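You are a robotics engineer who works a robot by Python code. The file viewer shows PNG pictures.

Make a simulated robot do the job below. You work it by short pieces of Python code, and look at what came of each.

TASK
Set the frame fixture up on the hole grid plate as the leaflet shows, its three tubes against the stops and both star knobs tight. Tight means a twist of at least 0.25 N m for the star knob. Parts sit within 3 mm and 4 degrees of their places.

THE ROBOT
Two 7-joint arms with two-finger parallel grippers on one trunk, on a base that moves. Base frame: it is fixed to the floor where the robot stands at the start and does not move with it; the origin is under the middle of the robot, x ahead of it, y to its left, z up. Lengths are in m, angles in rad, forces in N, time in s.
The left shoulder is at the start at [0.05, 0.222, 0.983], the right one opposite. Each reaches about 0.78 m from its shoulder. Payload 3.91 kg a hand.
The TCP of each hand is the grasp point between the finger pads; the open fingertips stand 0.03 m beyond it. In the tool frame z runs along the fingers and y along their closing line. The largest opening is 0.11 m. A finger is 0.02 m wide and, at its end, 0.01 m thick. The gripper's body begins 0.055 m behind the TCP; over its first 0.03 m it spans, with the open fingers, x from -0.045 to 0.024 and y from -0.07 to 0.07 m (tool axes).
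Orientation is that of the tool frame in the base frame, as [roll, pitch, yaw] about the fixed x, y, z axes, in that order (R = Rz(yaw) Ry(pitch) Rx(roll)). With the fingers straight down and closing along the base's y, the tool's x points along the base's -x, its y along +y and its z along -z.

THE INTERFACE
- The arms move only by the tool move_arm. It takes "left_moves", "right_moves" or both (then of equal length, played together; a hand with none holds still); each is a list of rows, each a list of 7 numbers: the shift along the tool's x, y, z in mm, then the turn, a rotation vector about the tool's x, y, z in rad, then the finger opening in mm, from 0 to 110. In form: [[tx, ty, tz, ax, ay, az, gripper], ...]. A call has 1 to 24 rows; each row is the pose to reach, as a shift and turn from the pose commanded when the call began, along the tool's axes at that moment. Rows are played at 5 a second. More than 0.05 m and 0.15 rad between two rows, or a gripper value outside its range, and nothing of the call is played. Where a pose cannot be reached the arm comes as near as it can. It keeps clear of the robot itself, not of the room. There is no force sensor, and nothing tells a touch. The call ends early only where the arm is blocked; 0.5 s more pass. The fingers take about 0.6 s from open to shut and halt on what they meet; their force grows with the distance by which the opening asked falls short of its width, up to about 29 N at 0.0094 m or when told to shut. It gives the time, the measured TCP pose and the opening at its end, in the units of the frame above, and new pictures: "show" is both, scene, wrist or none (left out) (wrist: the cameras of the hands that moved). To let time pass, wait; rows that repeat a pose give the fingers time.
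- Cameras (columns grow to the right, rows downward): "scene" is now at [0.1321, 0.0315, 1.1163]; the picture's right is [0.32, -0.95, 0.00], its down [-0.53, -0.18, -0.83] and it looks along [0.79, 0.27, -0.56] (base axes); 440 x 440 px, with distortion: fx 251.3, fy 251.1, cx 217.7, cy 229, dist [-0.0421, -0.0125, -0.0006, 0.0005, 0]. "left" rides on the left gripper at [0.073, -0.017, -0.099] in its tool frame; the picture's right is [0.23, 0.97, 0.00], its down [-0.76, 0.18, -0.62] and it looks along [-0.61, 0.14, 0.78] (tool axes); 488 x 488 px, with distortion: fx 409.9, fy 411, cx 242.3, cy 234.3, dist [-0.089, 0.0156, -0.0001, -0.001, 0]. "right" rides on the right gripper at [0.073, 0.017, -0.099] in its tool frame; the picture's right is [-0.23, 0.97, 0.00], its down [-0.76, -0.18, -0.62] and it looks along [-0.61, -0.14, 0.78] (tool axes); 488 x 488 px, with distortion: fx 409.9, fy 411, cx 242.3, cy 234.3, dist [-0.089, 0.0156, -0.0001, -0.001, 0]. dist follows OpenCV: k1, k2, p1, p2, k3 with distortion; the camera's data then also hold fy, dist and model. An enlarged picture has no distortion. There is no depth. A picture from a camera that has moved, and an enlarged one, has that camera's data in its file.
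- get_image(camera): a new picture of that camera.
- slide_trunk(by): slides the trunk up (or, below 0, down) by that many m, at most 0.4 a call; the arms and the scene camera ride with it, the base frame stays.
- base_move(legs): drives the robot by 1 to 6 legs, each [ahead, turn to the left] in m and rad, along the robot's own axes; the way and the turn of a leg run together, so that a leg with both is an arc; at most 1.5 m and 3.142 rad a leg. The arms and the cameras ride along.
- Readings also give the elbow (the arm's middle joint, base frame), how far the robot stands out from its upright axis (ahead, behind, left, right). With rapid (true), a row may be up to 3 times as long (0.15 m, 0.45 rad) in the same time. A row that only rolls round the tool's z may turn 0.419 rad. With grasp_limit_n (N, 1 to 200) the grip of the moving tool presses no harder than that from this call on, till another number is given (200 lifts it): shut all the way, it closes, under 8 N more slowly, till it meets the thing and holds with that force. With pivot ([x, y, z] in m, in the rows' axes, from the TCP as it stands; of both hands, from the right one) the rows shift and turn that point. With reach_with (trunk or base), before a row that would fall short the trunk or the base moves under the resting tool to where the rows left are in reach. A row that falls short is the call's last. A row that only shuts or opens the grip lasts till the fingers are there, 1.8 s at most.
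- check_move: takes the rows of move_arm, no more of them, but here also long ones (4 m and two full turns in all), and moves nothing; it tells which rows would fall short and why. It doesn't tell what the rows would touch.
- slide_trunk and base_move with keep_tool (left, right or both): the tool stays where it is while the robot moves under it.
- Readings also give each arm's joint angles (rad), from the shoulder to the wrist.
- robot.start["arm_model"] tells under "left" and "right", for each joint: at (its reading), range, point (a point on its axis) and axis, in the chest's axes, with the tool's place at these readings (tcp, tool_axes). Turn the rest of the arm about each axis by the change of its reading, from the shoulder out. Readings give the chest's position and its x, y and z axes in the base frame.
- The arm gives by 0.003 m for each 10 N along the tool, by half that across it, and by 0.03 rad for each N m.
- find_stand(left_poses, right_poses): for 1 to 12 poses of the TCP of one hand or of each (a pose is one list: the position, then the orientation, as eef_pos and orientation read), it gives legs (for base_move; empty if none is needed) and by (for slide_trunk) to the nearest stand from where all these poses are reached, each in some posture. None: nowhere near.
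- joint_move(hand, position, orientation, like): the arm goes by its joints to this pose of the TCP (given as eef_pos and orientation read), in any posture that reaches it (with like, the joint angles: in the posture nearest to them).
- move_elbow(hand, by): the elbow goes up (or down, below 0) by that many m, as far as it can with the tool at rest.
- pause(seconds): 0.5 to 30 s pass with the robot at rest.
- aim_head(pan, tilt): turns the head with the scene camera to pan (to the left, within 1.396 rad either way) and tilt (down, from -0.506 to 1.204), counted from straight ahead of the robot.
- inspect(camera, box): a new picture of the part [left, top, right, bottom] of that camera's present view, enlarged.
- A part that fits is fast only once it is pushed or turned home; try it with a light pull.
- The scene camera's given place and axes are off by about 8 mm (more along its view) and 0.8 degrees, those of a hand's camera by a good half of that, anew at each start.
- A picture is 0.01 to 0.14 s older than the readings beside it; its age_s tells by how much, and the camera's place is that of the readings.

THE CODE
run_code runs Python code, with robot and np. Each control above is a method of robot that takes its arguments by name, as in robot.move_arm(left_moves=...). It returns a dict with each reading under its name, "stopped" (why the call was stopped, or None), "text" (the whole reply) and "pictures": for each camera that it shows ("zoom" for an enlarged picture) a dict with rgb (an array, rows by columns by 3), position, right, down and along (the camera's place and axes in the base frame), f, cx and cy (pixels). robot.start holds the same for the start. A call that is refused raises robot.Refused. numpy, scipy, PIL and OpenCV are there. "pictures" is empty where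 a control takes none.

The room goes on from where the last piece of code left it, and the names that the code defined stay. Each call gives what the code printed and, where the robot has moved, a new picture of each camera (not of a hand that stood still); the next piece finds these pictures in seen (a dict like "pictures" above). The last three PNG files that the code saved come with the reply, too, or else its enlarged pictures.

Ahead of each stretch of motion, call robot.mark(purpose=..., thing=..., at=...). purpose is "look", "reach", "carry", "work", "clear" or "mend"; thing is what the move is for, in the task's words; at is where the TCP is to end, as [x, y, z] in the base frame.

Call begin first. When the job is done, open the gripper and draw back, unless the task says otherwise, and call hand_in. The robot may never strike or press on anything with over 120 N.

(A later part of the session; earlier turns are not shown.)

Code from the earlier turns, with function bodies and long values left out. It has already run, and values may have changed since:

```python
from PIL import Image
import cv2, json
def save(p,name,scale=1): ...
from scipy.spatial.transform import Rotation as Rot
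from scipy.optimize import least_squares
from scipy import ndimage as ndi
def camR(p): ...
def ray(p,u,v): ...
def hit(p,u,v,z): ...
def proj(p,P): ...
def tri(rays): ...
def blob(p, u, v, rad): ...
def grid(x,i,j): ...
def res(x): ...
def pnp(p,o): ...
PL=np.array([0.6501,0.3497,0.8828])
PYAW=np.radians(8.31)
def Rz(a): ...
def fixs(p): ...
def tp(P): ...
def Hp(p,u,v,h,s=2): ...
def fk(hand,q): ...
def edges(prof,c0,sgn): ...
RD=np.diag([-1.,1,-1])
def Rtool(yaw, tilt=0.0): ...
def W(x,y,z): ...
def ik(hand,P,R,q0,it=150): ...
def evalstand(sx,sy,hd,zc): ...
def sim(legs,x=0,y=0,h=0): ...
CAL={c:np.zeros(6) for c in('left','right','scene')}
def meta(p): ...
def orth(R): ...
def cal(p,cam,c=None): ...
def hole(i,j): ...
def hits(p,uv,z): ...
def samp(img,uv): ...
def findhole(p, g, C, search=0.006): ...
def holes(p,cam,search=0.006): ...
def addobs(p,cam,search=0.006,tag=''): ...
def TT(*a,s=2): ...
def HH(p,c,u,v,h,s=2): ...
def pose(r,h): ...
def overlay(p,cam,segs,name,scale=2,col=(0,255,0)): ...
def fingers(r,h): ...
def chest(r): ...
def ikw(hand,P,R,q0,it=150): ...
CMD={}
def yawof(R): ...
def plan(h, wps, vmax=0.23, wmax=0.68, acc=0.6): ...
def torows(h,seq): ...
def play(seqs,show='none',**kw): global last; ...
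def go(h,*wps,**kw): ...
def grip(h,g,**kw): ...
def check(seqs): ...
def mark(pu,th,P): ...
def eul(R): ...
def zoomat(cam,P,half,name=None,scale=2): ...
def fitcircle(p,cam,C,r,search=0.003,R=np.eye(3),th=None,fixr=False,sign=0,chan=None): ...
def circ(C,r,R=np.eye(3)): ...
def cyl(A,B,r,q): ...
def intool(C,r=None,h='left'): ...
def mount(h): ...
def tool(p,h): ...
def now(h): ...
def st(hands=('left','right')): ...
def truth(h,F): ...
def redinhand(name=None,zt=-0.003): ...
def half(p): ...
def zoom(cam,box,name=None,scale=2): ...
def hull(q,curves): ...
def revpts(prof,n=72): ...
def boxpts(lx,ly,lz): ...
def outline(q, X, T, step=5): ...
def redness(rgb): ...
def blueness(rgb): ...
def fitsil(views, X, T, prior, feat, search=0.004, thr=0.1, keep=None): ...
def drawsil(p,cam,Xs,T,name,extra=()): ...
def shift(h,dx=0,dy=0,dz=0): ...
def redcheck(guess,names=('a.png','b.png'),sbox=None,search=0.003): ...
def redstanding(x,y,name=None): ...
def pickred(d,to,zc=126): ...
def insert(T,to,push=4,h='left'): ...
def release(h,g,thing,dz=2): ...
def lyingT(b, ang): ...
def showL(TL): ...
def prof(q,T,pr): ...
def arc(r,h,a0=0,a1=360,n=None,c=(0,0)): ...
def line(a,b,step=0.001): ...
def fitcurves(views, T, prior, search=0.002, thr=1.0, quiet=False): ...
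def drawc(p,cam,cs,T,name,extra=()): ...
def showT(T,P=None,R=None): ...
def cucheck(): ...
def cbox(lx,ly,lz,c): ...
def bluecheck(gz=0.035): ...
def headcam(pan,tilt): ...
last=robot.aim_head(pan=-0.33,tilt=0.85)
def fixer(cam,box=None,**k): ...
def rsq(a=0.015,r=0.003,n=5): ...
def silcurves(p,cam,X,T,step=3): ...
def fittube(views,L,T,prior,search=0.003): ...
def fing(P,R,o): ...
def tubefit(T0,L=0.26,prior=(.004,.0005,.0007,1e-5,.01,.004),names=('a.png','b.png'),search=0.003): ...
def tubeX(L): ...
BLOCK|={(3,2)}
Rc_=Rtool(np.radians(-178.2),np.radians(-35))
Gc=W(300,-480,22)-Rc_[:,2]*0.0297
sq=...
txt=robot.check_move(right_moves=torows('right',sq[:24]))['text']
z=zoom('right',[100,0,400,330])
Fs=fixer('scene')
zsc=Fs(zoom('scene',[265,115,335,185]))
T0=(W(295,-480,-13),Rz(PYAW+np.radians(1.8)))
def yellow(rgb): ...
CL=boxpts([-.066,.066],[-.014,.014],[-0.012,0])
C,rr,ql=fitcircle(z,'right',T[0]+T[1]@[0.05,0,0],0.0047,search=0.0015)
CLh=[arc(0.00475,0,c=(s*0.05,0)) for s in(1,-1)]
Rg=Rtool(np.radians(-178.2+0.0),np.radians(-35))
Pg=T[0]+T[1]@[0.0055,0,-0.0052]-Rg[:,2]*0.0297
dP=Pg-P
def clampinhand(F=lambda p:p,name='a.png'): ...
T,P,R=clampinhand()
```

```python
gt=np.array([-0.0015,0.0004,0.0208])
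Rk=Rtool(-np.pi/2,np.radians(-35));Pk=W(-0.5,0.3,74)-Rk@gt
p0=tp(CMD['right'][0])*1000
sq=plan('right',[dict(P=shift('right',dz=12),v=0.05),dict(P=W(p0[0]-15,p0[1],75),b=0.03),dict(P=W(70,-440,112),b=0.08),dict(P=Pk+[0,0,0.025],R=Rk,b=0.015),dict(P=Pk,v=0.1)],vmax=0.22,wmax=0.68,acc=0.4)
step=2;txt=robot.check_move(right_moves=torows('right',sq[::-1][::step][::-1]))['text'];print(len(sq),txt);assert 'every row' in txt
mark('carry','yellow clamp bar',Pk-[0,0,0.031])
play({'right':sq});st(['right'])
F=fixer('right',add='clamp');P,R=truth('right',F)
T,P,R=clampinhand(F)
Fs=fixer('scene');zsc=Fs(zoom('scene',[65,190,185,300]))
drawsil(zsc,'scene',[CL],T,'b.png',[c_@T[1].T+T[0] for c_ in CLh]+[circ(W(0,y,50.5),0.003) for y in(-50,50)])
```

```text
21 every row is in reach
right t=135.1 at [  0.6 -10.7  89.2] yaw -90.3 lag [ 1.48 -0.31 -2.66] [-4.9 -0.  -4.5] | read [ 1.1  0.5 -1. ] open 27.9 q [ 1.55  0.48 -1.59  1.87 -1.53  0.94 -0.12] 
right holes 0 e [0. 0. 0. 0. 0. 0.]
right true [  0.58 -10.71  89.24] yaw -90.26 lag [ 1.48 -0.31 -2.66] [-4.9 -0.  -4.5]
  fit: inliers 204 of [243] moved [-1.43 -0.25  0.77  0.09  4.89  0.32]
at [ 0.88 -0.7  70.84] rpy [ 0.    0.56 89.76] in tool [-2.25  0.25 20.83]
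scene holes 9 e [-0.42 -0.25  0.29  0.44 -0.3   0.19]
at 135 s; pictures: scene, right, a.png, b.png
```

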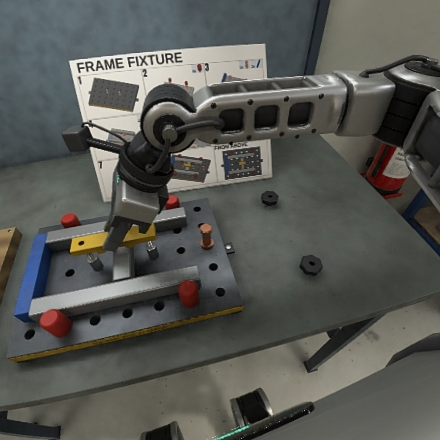

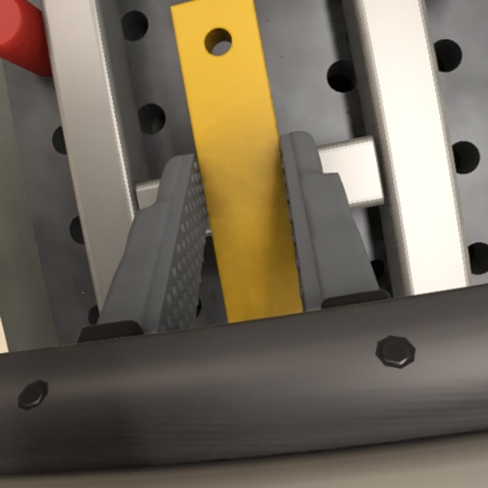

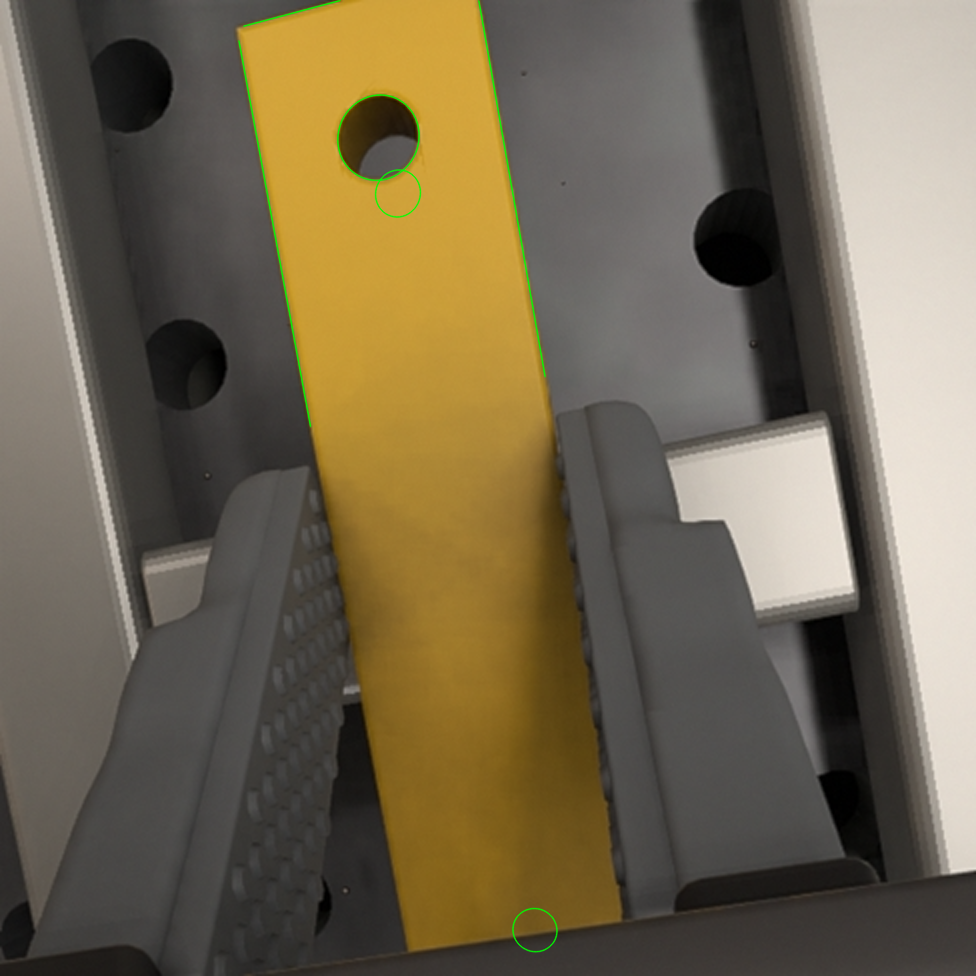

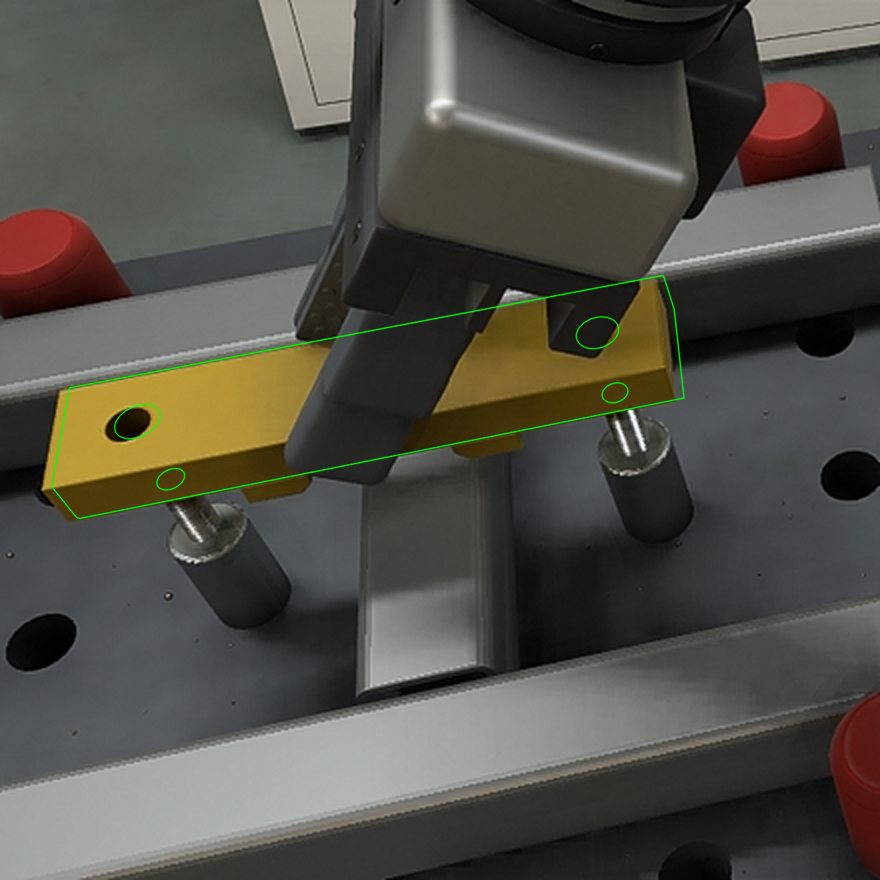

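```python
def arcfix(cam,box=None,quiet=False,name=None):
    p=zoom(cam,box or [0,0,488,360]);g=ndi.gaussian_filter(np.asarray(p['rgb']).astype(float).mean(2),0.6);e=np.zeros(6)
    th=np.radians(np.arange(0,360,5.));D=np.c_[np.cos(th),np.sin(th),0*th]
    Hs_=[hole(i,j) for i in range(1,7) for j in range(5) if (i,j) not in{(2,2),(4,2),(6,2),(1,0),(5,0),(1,4),(5,4)}]+[hole(0,0),hole(0,4)]
    for it,s in enumerate((0.003,0.002,0.001,0.0006)):
        q=cal(p,cam,CAL[cam]+e);rs=np.linspace(0.008-s-0.0008,0.008+s+0.0008,81);M=[];E=[];Dn=[]
        for C in Hs_:
            v=C-q['position'];dep=v@q['along']
            if dep<0.05 or np.linalg.norm(np.cross(v,q['along']))/dep>0.9: continue
            pr=samp(g,proj(q,(C+D[:,None]*rs[None,:,None]).reshape(-1,3))).reshape(len(th),81);loc=[]
            for k,row in enumerate(pr):
                if np.isnan(row).any(): continue
                lo,hi=np.median(row[:6]),np.median(row[-6:])
                if lo>0.6*hi or lo>45 or hi>170 or row[-6:].std()>4: continue
                mid=(lo+hi)/2;ix=np.nonzero((row[:-1]<mid)&(row[1:]>=mid))[0]
                if len(ix)!=1: continue
                t=ix[0]+(mid-row[ix[0]])/(row[ix[0]+1]-row[ix[0]]);loc.append((C,proj(q,C+D[k]*(rs[0]+t*(rs[1]-rs[0])))[0]))
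            if len(loc)>=18:
                for a,b in loc:M.append(a);E.append(b)
        if not M: print('no arcs');break
        M=np.array(M);E=np.array(E)
        res=lambda e:(np.linalg.norm((hits(cal(p,cam,CAL[cam]+e),E,PL[2])-M)[:,:2],axis=1)-0.008)/0.00012
        sc=(5,3,1.5,1)[it];rho=lambda r:np.sign(r)*np.sqrt(sc**2*np.log1p((r/sc)**2))
        e=least_squares(lambda e:np.r_[rho(res(e))*0.4,e[:3]/0.0008,e[3:]/0.0012],e,x_scale=0.001).x
    if not quiet and len(M): print(cam,'arc points',int((np.abs(res(e))<2).sum()),'of',len(M),'holes',len(np.unique(M,axis=0)),'e',(e*1000).round(2))
    F=lambda q:cal(q,cam,e);F.p=F(p)
    if name: overlay(F.p,cam,[circ(C,0.008) for C in Hs_ if (C-q['position'])@q['along']>0.05 and np.linalg.norm(np.cross(C-q['position'],q['along']))/((C-q['position'])@q['along'])<0.9],name)
    return F
F=arcfix('right',name='c.png');P,R=truth('right',F)
T,P,R=clampinhand(F,None)
T2=fitsil([(zsc,'scene')],CL,T,[.003,.003,.0003,1e-5,.005,.005],yellow,search=0.003);showT(T2)
drawsil(zsc,'scene',[CL],T,'b.png',[c_@T[1].T+T[0] for c_ in CLh])
```

```text
right arc points 433 of 472 holes 11 e [-0.83 -1.54 -0.52  0.3  -0.02 -1.61]
right true [ 0.13 -8.97 89.74] yaw -90.17 lag [ 1.03  1.43 -2.16] [-4.4  0.  -2.9]
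  fit: inliers 204 of [243] moved [-1.41 -0.22  0.72  0.1   4.67 -0.06]
at [ 0.38  1.07 71.28] rpy [ 0.01  0.52 89.83] in tool [-2.26  0.22 20.89]
  fit: inliers 78 of [101] [150] moved [ 0.38  0.2   0.11 -0.   -2.38 -0.  ]
at [ 0.19  1.45 71.38] rpy [ 0.01  0.38 89.83]
at 135 s; pictures: c.png, b.png
```

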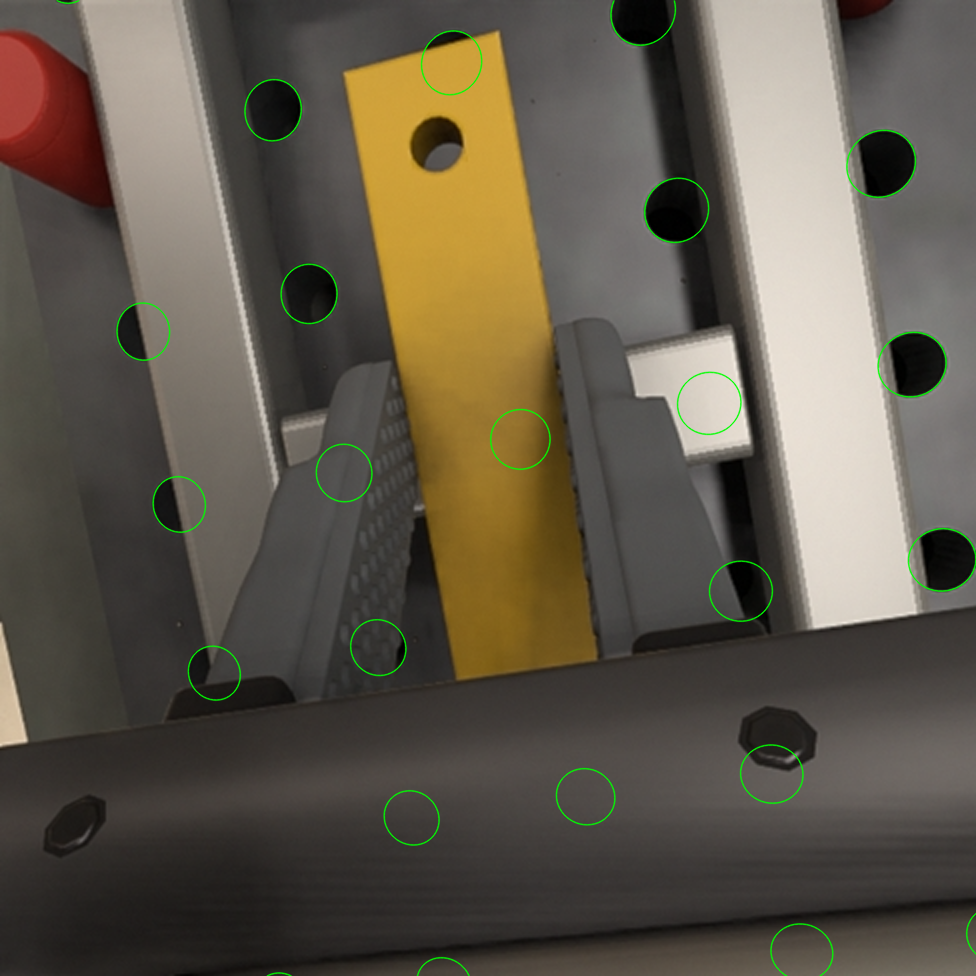

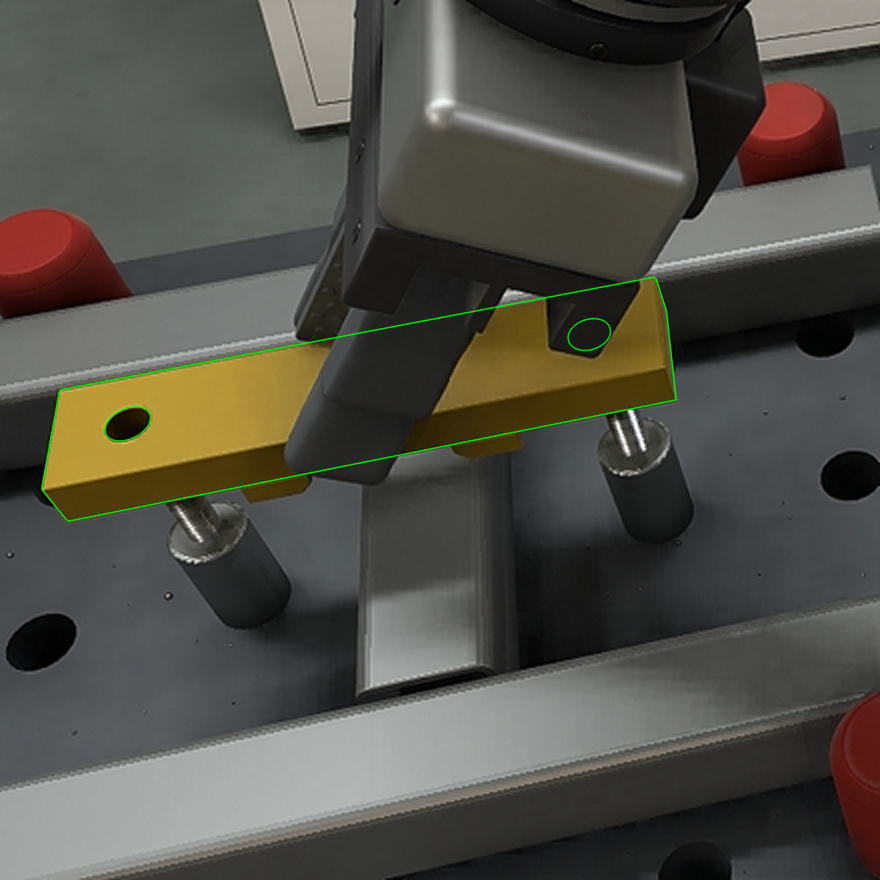

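```python
Rn=Rz(0.003)@Rot.from_rotvec(Rz(PYAW)@[0.005,0,0]).as_matrix()@CMD['right'][1]
go('right',dict(P=shift('right',-0.6,-1.25,-6),R=Rn,v=0.03),dict(P=shift('right',-0.6,-1.25,-14),v=0.018),dict(P=shift('right',-0.6,-1.25,-30),v=0.03));st(['right'])
F=arcfix('right');P,R=truth('right',F)
T,P,R=clampinhand(F)
Fs=fixer('scene');zsc=Fs(zoom('scene',[65,195,185,305]))
drawsil(zsc,'scene',[CL],(W(0,0,42),Rz(PYAW+np.pi/2)),'b.png')
```

```text
right t=136.6 at [ -0.6 -11.9  61.1] yaw -90.1 lag [ 0.94 -0.24 -0.83] [-2.1 -3.1 -4.7] | read [0.4 0.3 1.3] open 27.9 q [ 1.5   0.49 -1.64  1.87 -1.59  0.88 -0.13] 
right arc points 313 of 357 holes 9 e [-0.81 -0.68  0.03  0.83  0.15 -0.68]
right true [ -1.19 -10.98  61.09] yaw -90.07 lag [ 0.31  0.68 -0.81] [-1.2 -3.3 -4.1]
  fit: inliers 177 of [243] moved [-1.36 -0.21  0.65 -0.1   4.61 -0.52]
at [-0.91 -0.73 42.65] rpy [-0.2   0.05 89.9 ] in tool [-2.26  0.21 20.97]
scene holes 9 e [-0.4  -0.24  0.24  0.46 -0.3   0.22]
at 137 s; pictures: scene, right, a.png, b.png
```

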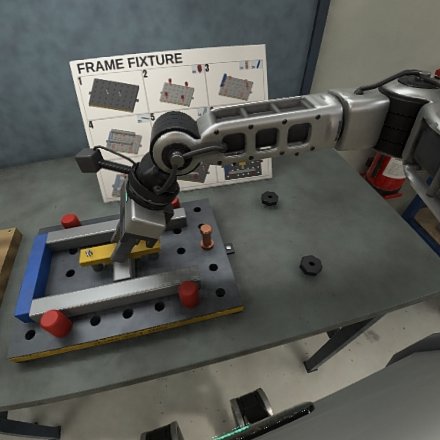

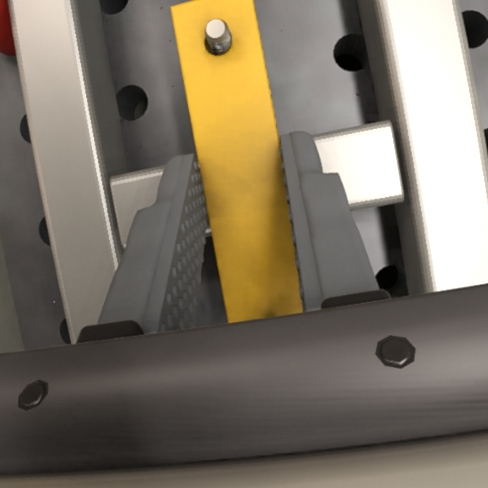

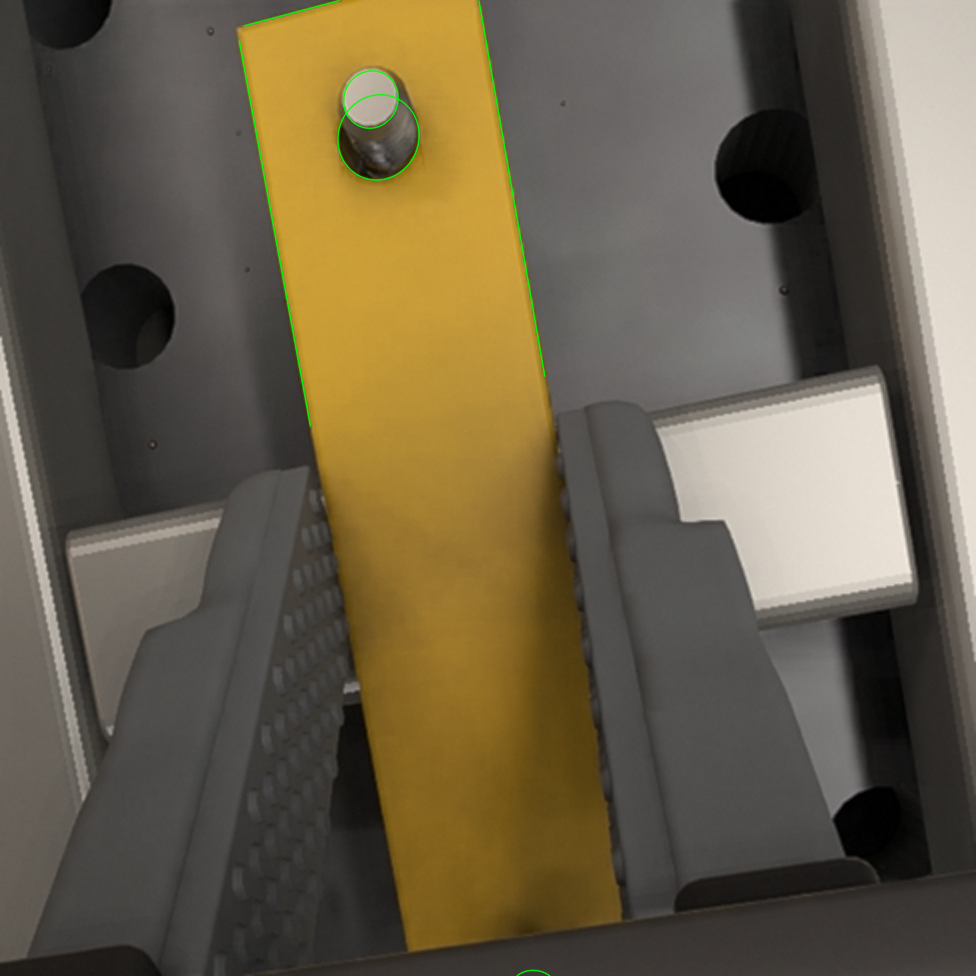

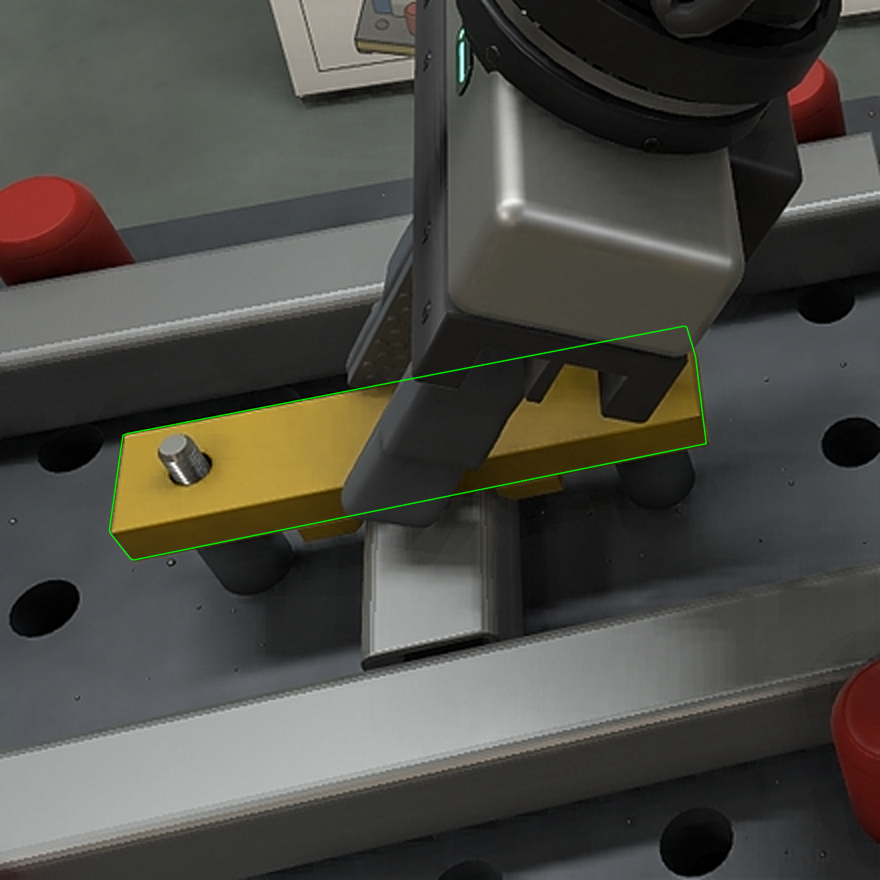

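```python
zk1=Fs(zoom('scene',[292,246,330,284]));zk2=Fs(zoom('scene',[252,181,287,216]))
def rectify(p,cam,C,half=0.03,n=480):
    q=cal(p,cam);ax=np.linspace(half,-half,n);X,Y=np.meshgrid(ax,ax,indexing='ij')
    Pw=C+np.stack([X,Y,0*X],-1).reshape(-1,3)@Rz(PYAW).T;uv=proj(q,Pw).reshape(n,n,2).astype(np.float32)
    im=cv2.remap(np.asarray(p['rgb']).astype(np.uint8),uv[...,0],uv[...,1],cv2.INTER_CUBIC)
    im=np.clip((im/255.)**0.55*255,0,255).astype(np.uint8)
    for r_ in(0.005,0.018,0.020): cv2.circle(im,(n//2,n//2),int(round(r_/half*n/2)),(0,255,0),1,cv2.LINE_AA)
    return im
Image.fromarray(np.hstack([rectify(zk1,'scene',W(-86,-326,-5)),rectify(zk2,'scene',W(101,-321,-5))])).save('a.png')
save(zk1,'b.png',2);save(zk2,'c.png',2)
```

```text
at 137 s; pictures: a.png, b.png, c.png
```

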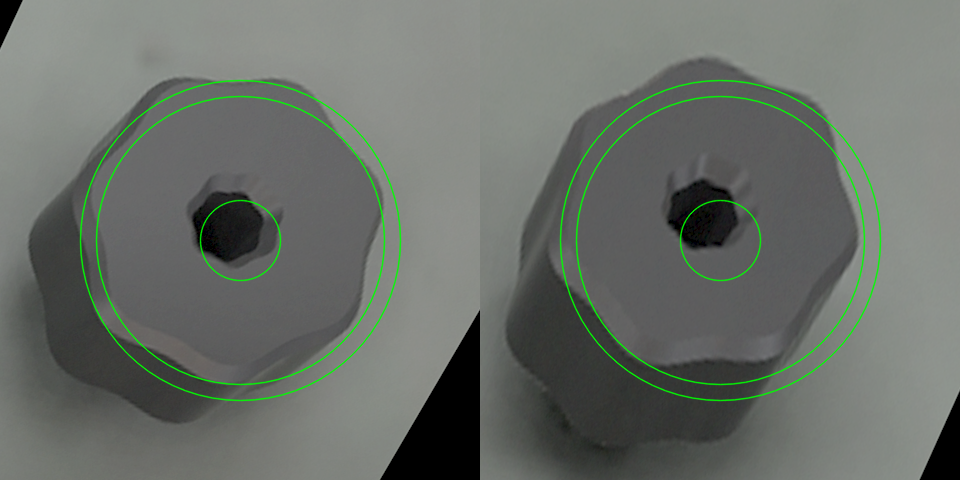

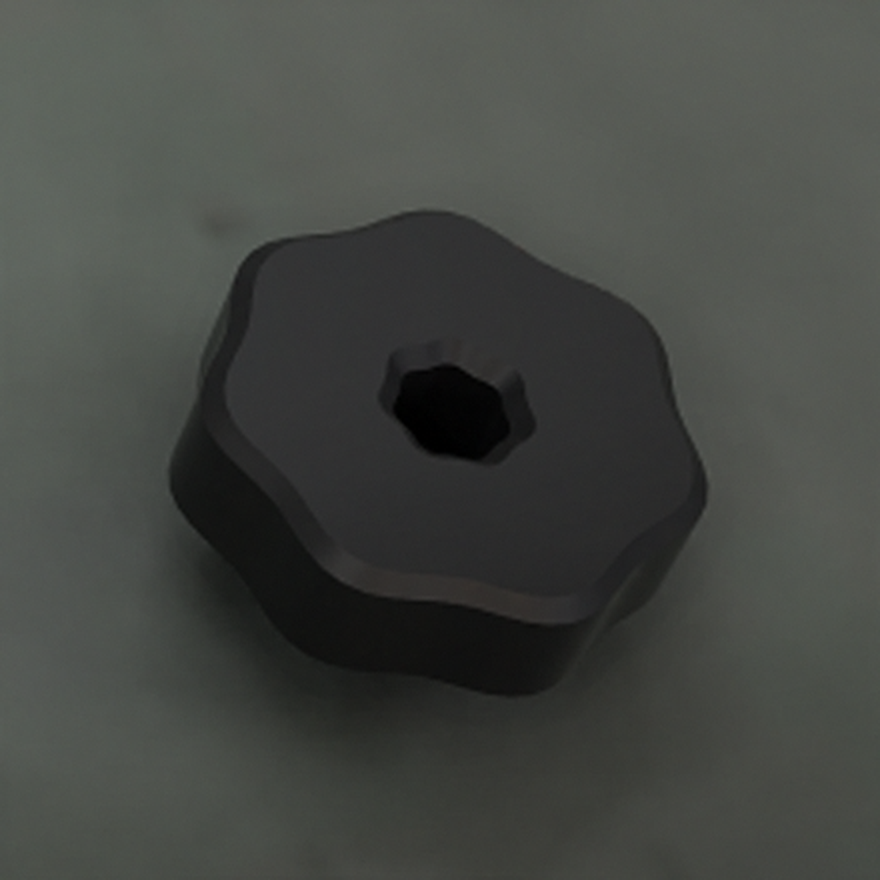

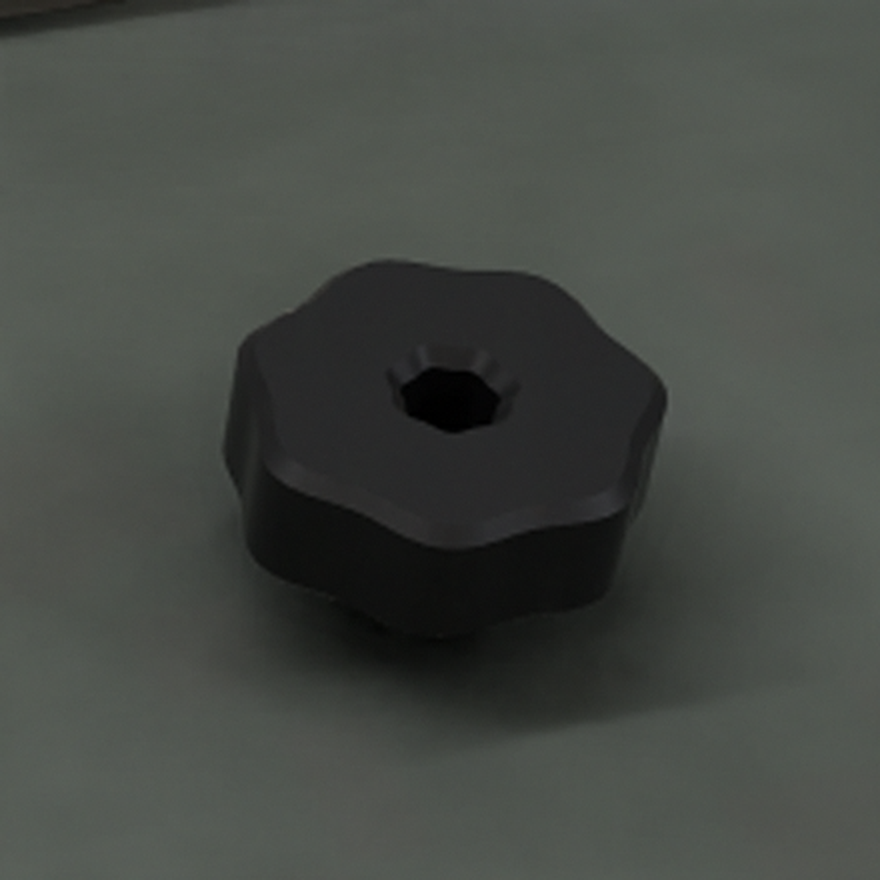

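```python
mark('clear','yellow clamp bar',shift('right',dz=60))
play({'right':[(shift('right',dz=0.5),CMD['right'][1],46)]*2})
Rn=Rtool(np.radians(13.9))
sq=plan('right',[dict(P=shift('right',dz=52),b=0.02),dict(P=W(103.5,-319.5,100),R=Rn,b=0.02,g=56),dict(P=W(103.5,-319.5,48))])
txt=robot.check_move(right_moves=torows('right',sq[:24]))['text'];print(len(sq),txt);assert 'every row' in txt
mark('reach','star knob',W(104,-320,10))
play({'right':sq});st(['right'])
z=zoomat('right',W(104,-320,-12),0.033,'a.png');P,R=tool(z,'right')
Fs=fixer('scene');zsc=Fs(zoomat('scene',W(104,-320,-12),0.04,'b.png'))
Image.fromarray(np.hstack([rectify(z,'right',W(104.3,-319.7,-5)),rectify(zsc,'scene',W(104.3,-319.7,-5))])).save('c.png')
```

```text
18 every row is in reach
right t=141.4 at [ 102.8 -319.9   47.2] yaw 14.0 lag [-0.67 -0.36 -0.84] [-0.8  1.8  1.5] | read [-0.5 -1.3  0.8] open 55.5 q [ 1.51  0.9  -1.58  1.6  -1.61  1.52 -2.6 ] 
scene holes 9 e [-0.43 -0.22  0.26  0.43 -0.31  0.23]
at 141 s; pictures: scene, right, a.png, b.png, c.png
```

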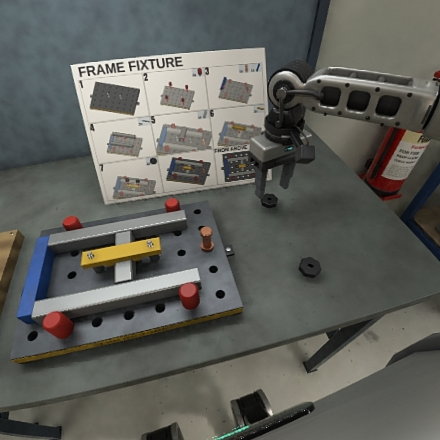

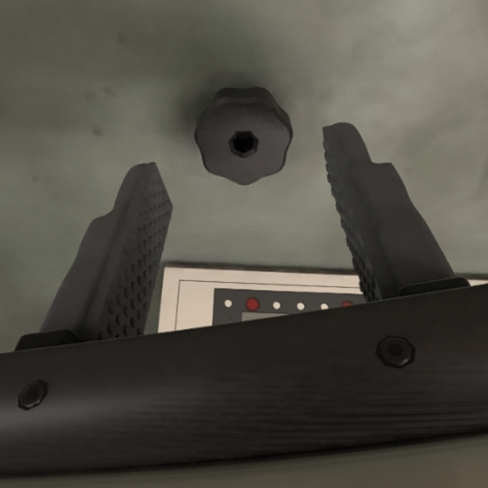

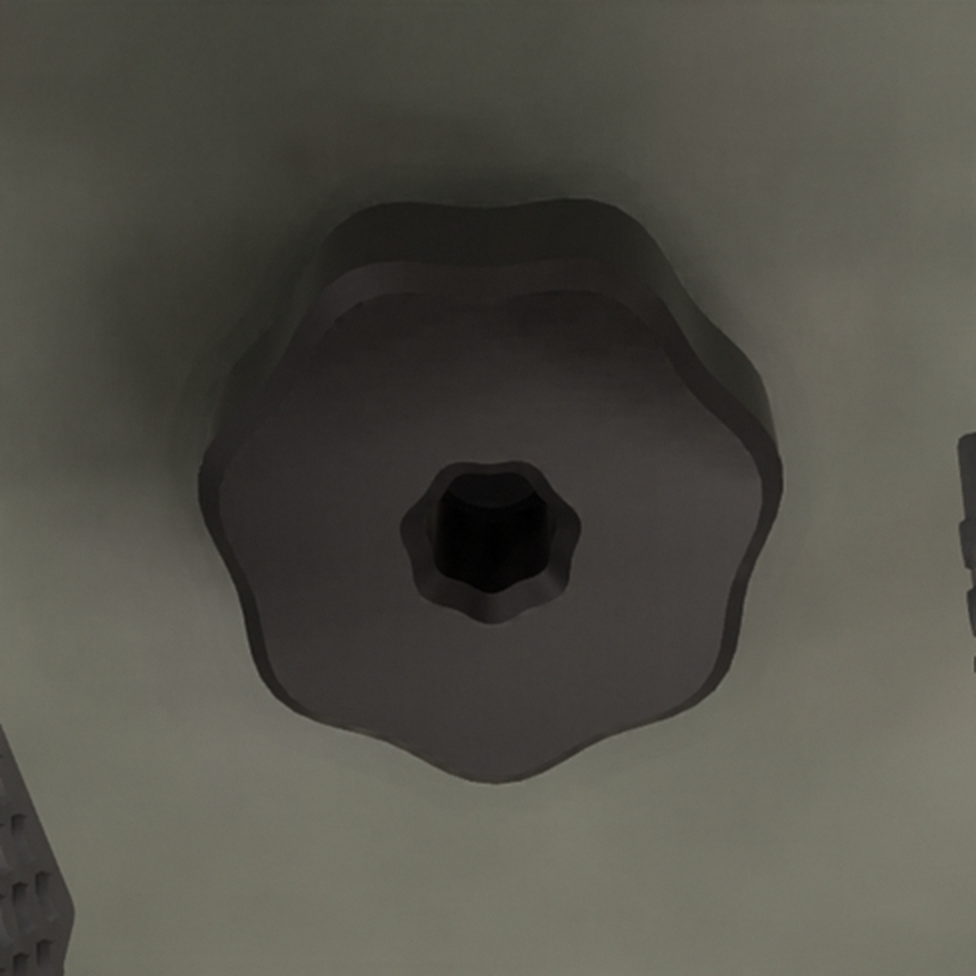

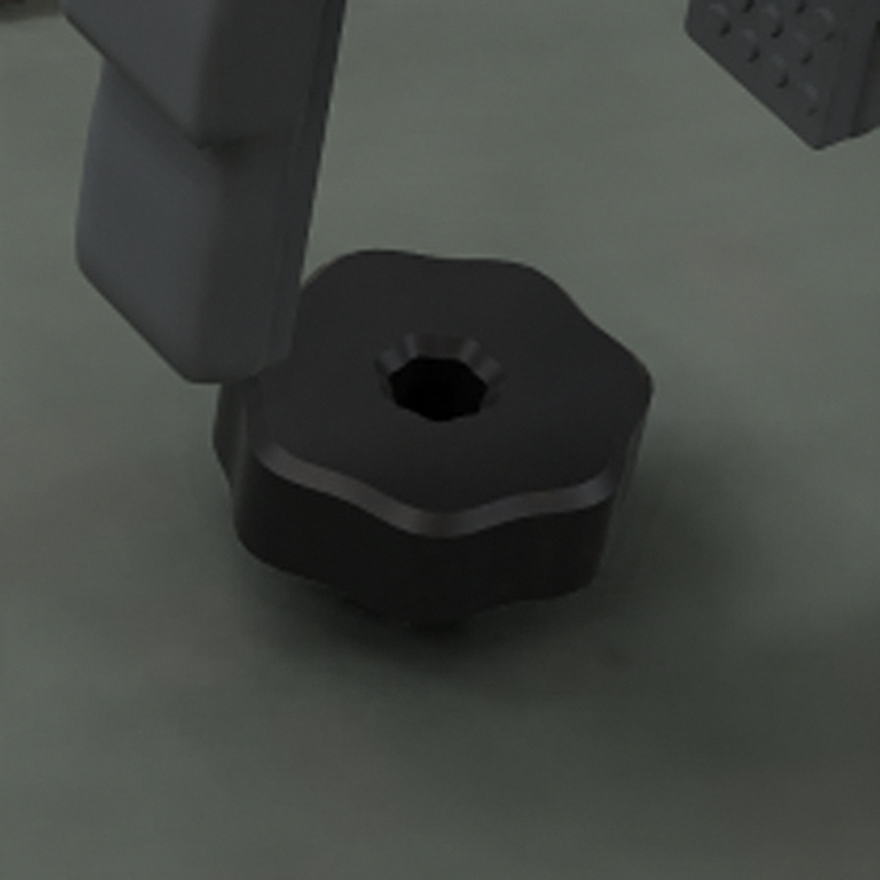

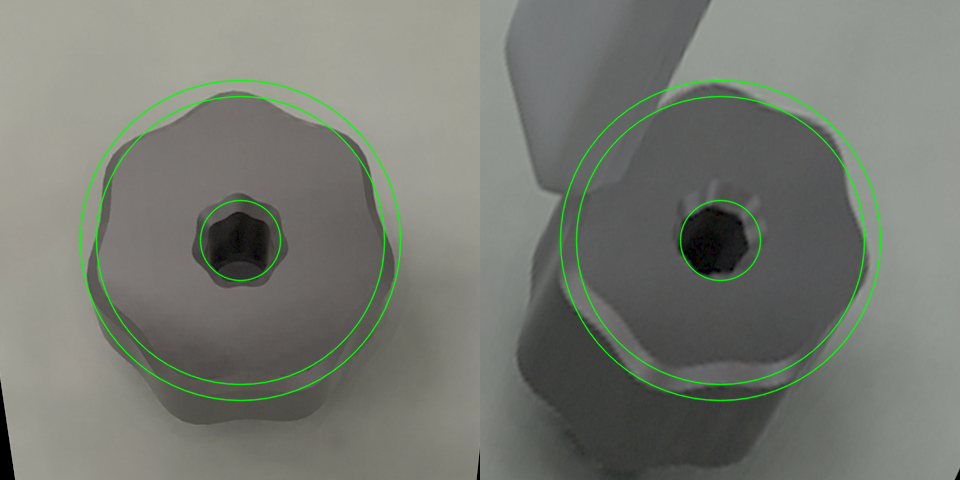

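```python
def star(R,h,a0=0,a1=360,k=0.045,step=2.):
    th=np.radians(np.arange(a0,a1+0.01,step));r=R*(1-k+k*np.cos(7*th));return np.c_[r*np.cos(th),r*np.sin(th),h+0*th]
KC=[star(0.0185,0),star(0.006,0,step=4.),star(0.020,-0.0015)]
T=fitcurves([(z,'right',KC),(zsc,'scene',KC)],(W(104.1,-319.7,-4.7),Rz(PYAW+np.radians(1.5))),[.002,.002,.002,1e-5,1e-5,.05],search=0.001);showT(T,P,R)
drawc(z,'right',KC+[star(0.020,-0.013),star(0.020,-0.011)],T,'a.png');drawc(zsc,'scene',KC+[star(0.020,-0.013),star(0.009,-0.024)],T,'b.png')
```

```text
fit: inliers 396 of [453, 453] moved [-0.2   0.03  0.78  0.    0.   13.12]
at [ 103.9  -319.68   -3.92] rpy [0.   0.   2.25] in tool [-1.18 -0.06 51.07]
at 141 s; pictures: a.png, b.png
```

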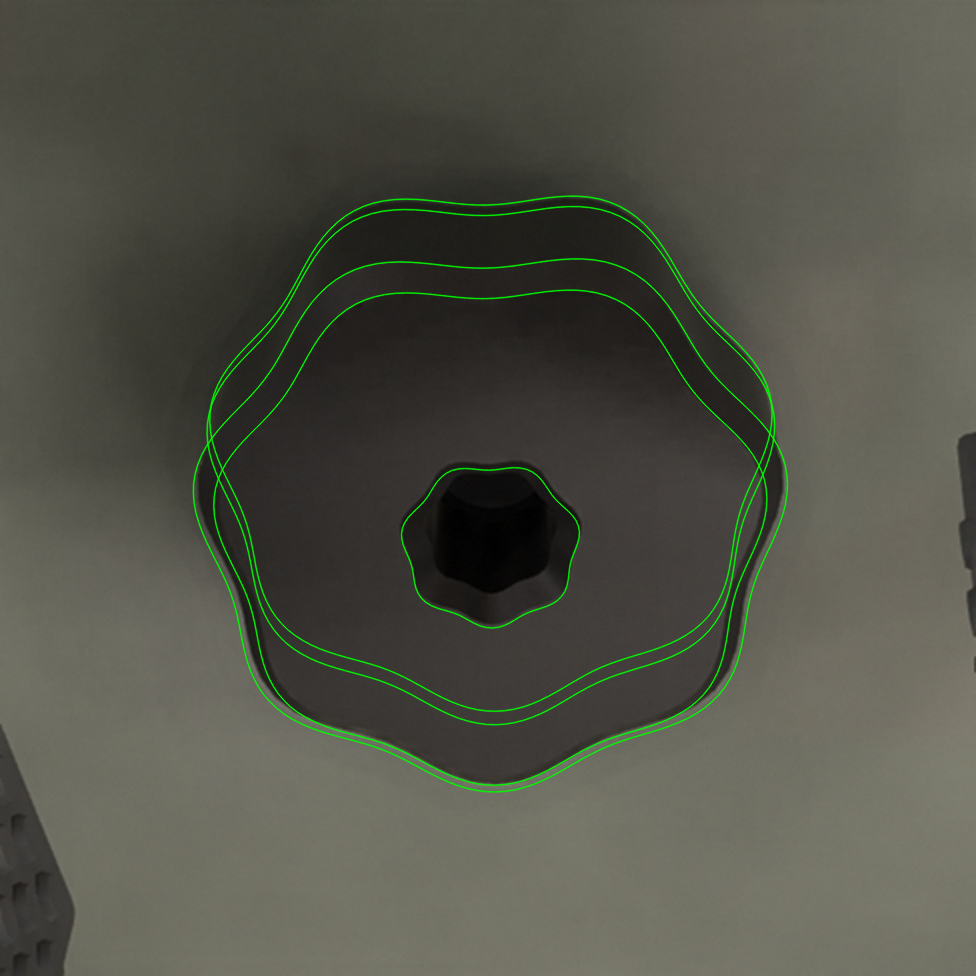

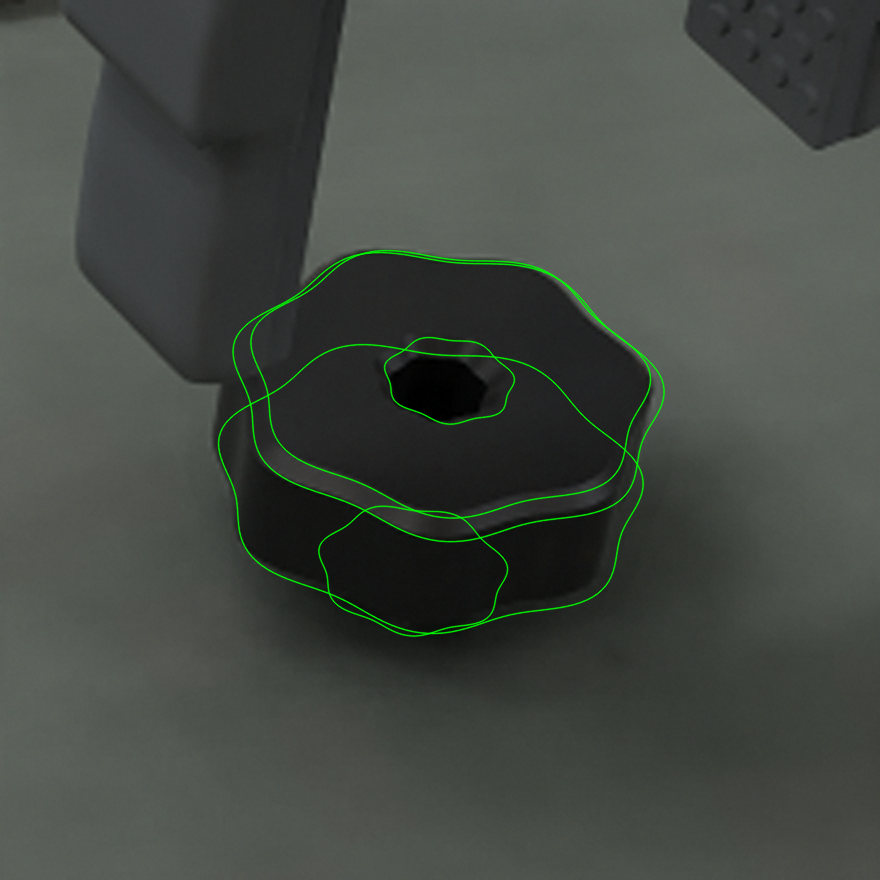

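```python
KC=[star(0.0182,0),star(0.006,0,step=4.),star(0.0197,-0.0015)]
Tk=fitcurves([(z,'right',KC)],(T[0],T[1]),[.002,.002,.0003,1e-5,1e-5,.05],search=0.0008);showT(Tk,P,R)
dP=Tk[0]+[0,0,0.0125]+R[:,1]*0.0006-P
go('right',dict(P=CMD['right'][0]+dP,R=Rtool(np.radians(14.8)),v=0.1))
grip('right',0);st(['right']);assert 0.035<last['right_opening']<0.041
def knobinhand(F=lambda p:p,name='a.png',g=(0,-0.0006,0.0125),ph=None,prior=(.002,.002,.002,.003,.01,.05),search=0.0012):
    z=F(zoom('right',[165,120,325,280]));P,R=tool(z,'right');ph=np.radians(-12.86) if ph is None else ph
    T0=(P+R@np.array(g),R@RD.T@Rz(ph))
    T=fitcurves([(z,'right',KC)],T0,prior,search=search);showT(T,P,R)
    if name: drawc(z,'right',KC,T,name)
    return T,P,R
T,P,R=knobinhand()
```

```text
fit: inliers 398 of [453] moved [-0.22  0.02 -0.27  0.   -0.    2.62]
at [ 103.68 -319.67   -4.19] rpy [0.  0.  2.4] in tool [-0.97 -0.   51.34]
right t=143.0 at [ 104.6 -321.2    9.2] yaw 14.8 lag [ 0.38 -2.43  0.06] [-0.9 -0.3  0.2] | read [ 1.2 -1.2 -0.7] open 36.5 q [ 1.44  0.89 -1.61  1.57 -1.66  1.44 -2.62] 
  fit: inliers 382 of [453] moved [-0.6   0.74 -0.37  2.15  1.89  8.27]
at [ 104.12 -321.03   -3.66] rpy [0.07 0.09 2.42] in tool [ 0.42  0.26 12.87]
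at 143 s; pictures: scene, right, a.png
```

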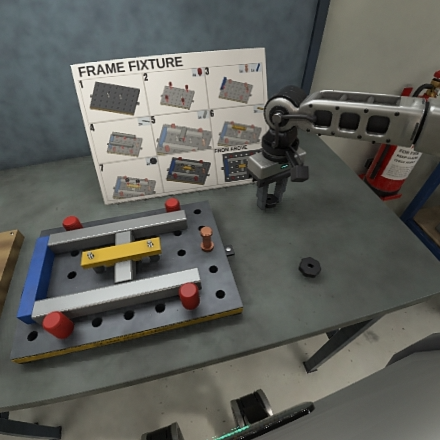

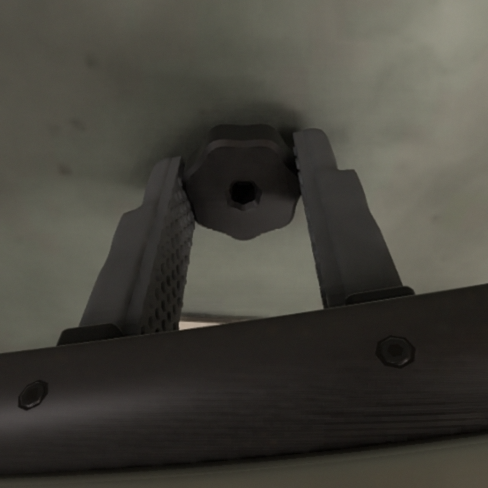

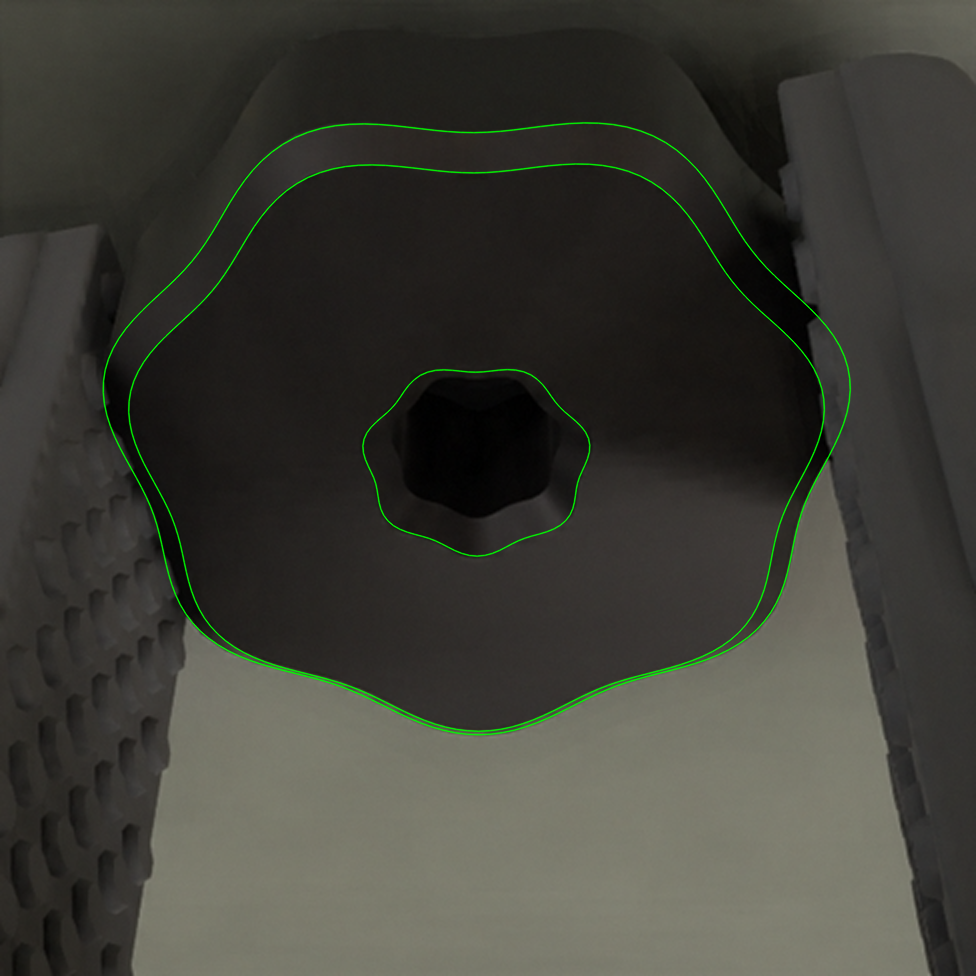

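```python
Rw=Rtool(np.radians(65));p0=tp(CMD['right'][0])*1000
sq=plan('right',[dict(P=shift('right',dz=15),v=0.08),dict(P=W(p0[0]-5,p0[1],116),b=0.03),dict(P=W(-0.7,49.7,116),R=Rw,b=0.015),dict(P=W(-0.7,49.7,97),v=0.1)],vmax=0.22,acc=0.45)
txt=robot.check_move(right_moves=torows('right',sq[:24]))['text'];print(len(sq),txt);assert 'every row' in txt
mark('carry','star knob',W(0,50,85))
play({'right':sq});st(['right']);print([l for l in last['text'].split('\n') if 'allow' in l])
F=arcfix('right');P,R=truth('right',F)
T,P,R=knobinhand(F,g=(0.0004,0.0002,0.0128))
Fs=fixer('scene');zsc=Fs(zoomat('scene',W(0,50,65),0.05))
drawc(zsc,'scene',KC+[star(0.020,-0.013),star(0.009,-0.0245)],T,'b.png',[circ(W(0,50,50.5),0.003)])
```

```text
14 every row is in reach
right t=146.3 at [ 0.6 48.6 96.5] yaw 65.0 lag [ 1.33 -1.13 -0.48] [ 0.3  1.9 -0.6] | read [2.2 0.6 0.3] open 36.5 q [ 1.61 -0.09 -1.54  1.31 -1.53  1.61 -2.79] 
["right joints allow a turn about the tool's z of: [5.76, -0.175]"]
right arc points 156 of 173 holes 4 e [ 1.17  1.73  2.11 -0.75  0.32  1.2 ]
right true [ 1.37 51.48 96.  ] yaw 64.92 lag [ 2.07  1.78 -1.  ] [ 1.5  2.3 -1.4]
  fit: inliers 395 of [453] moved [-0.06  0.04  0.01  1.75 -2.13  8.03]
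at [ 0.92 51.2  83.22] rpy [ 0.25 -0.11 52.52] in tool [ 0.44  0.26 12.79]
scene holes 9 e [-0.42 -0.28  0.29  0.46 -0.24  0.33]
at 146 s; pictures: scene, right, a.png, b.png
```

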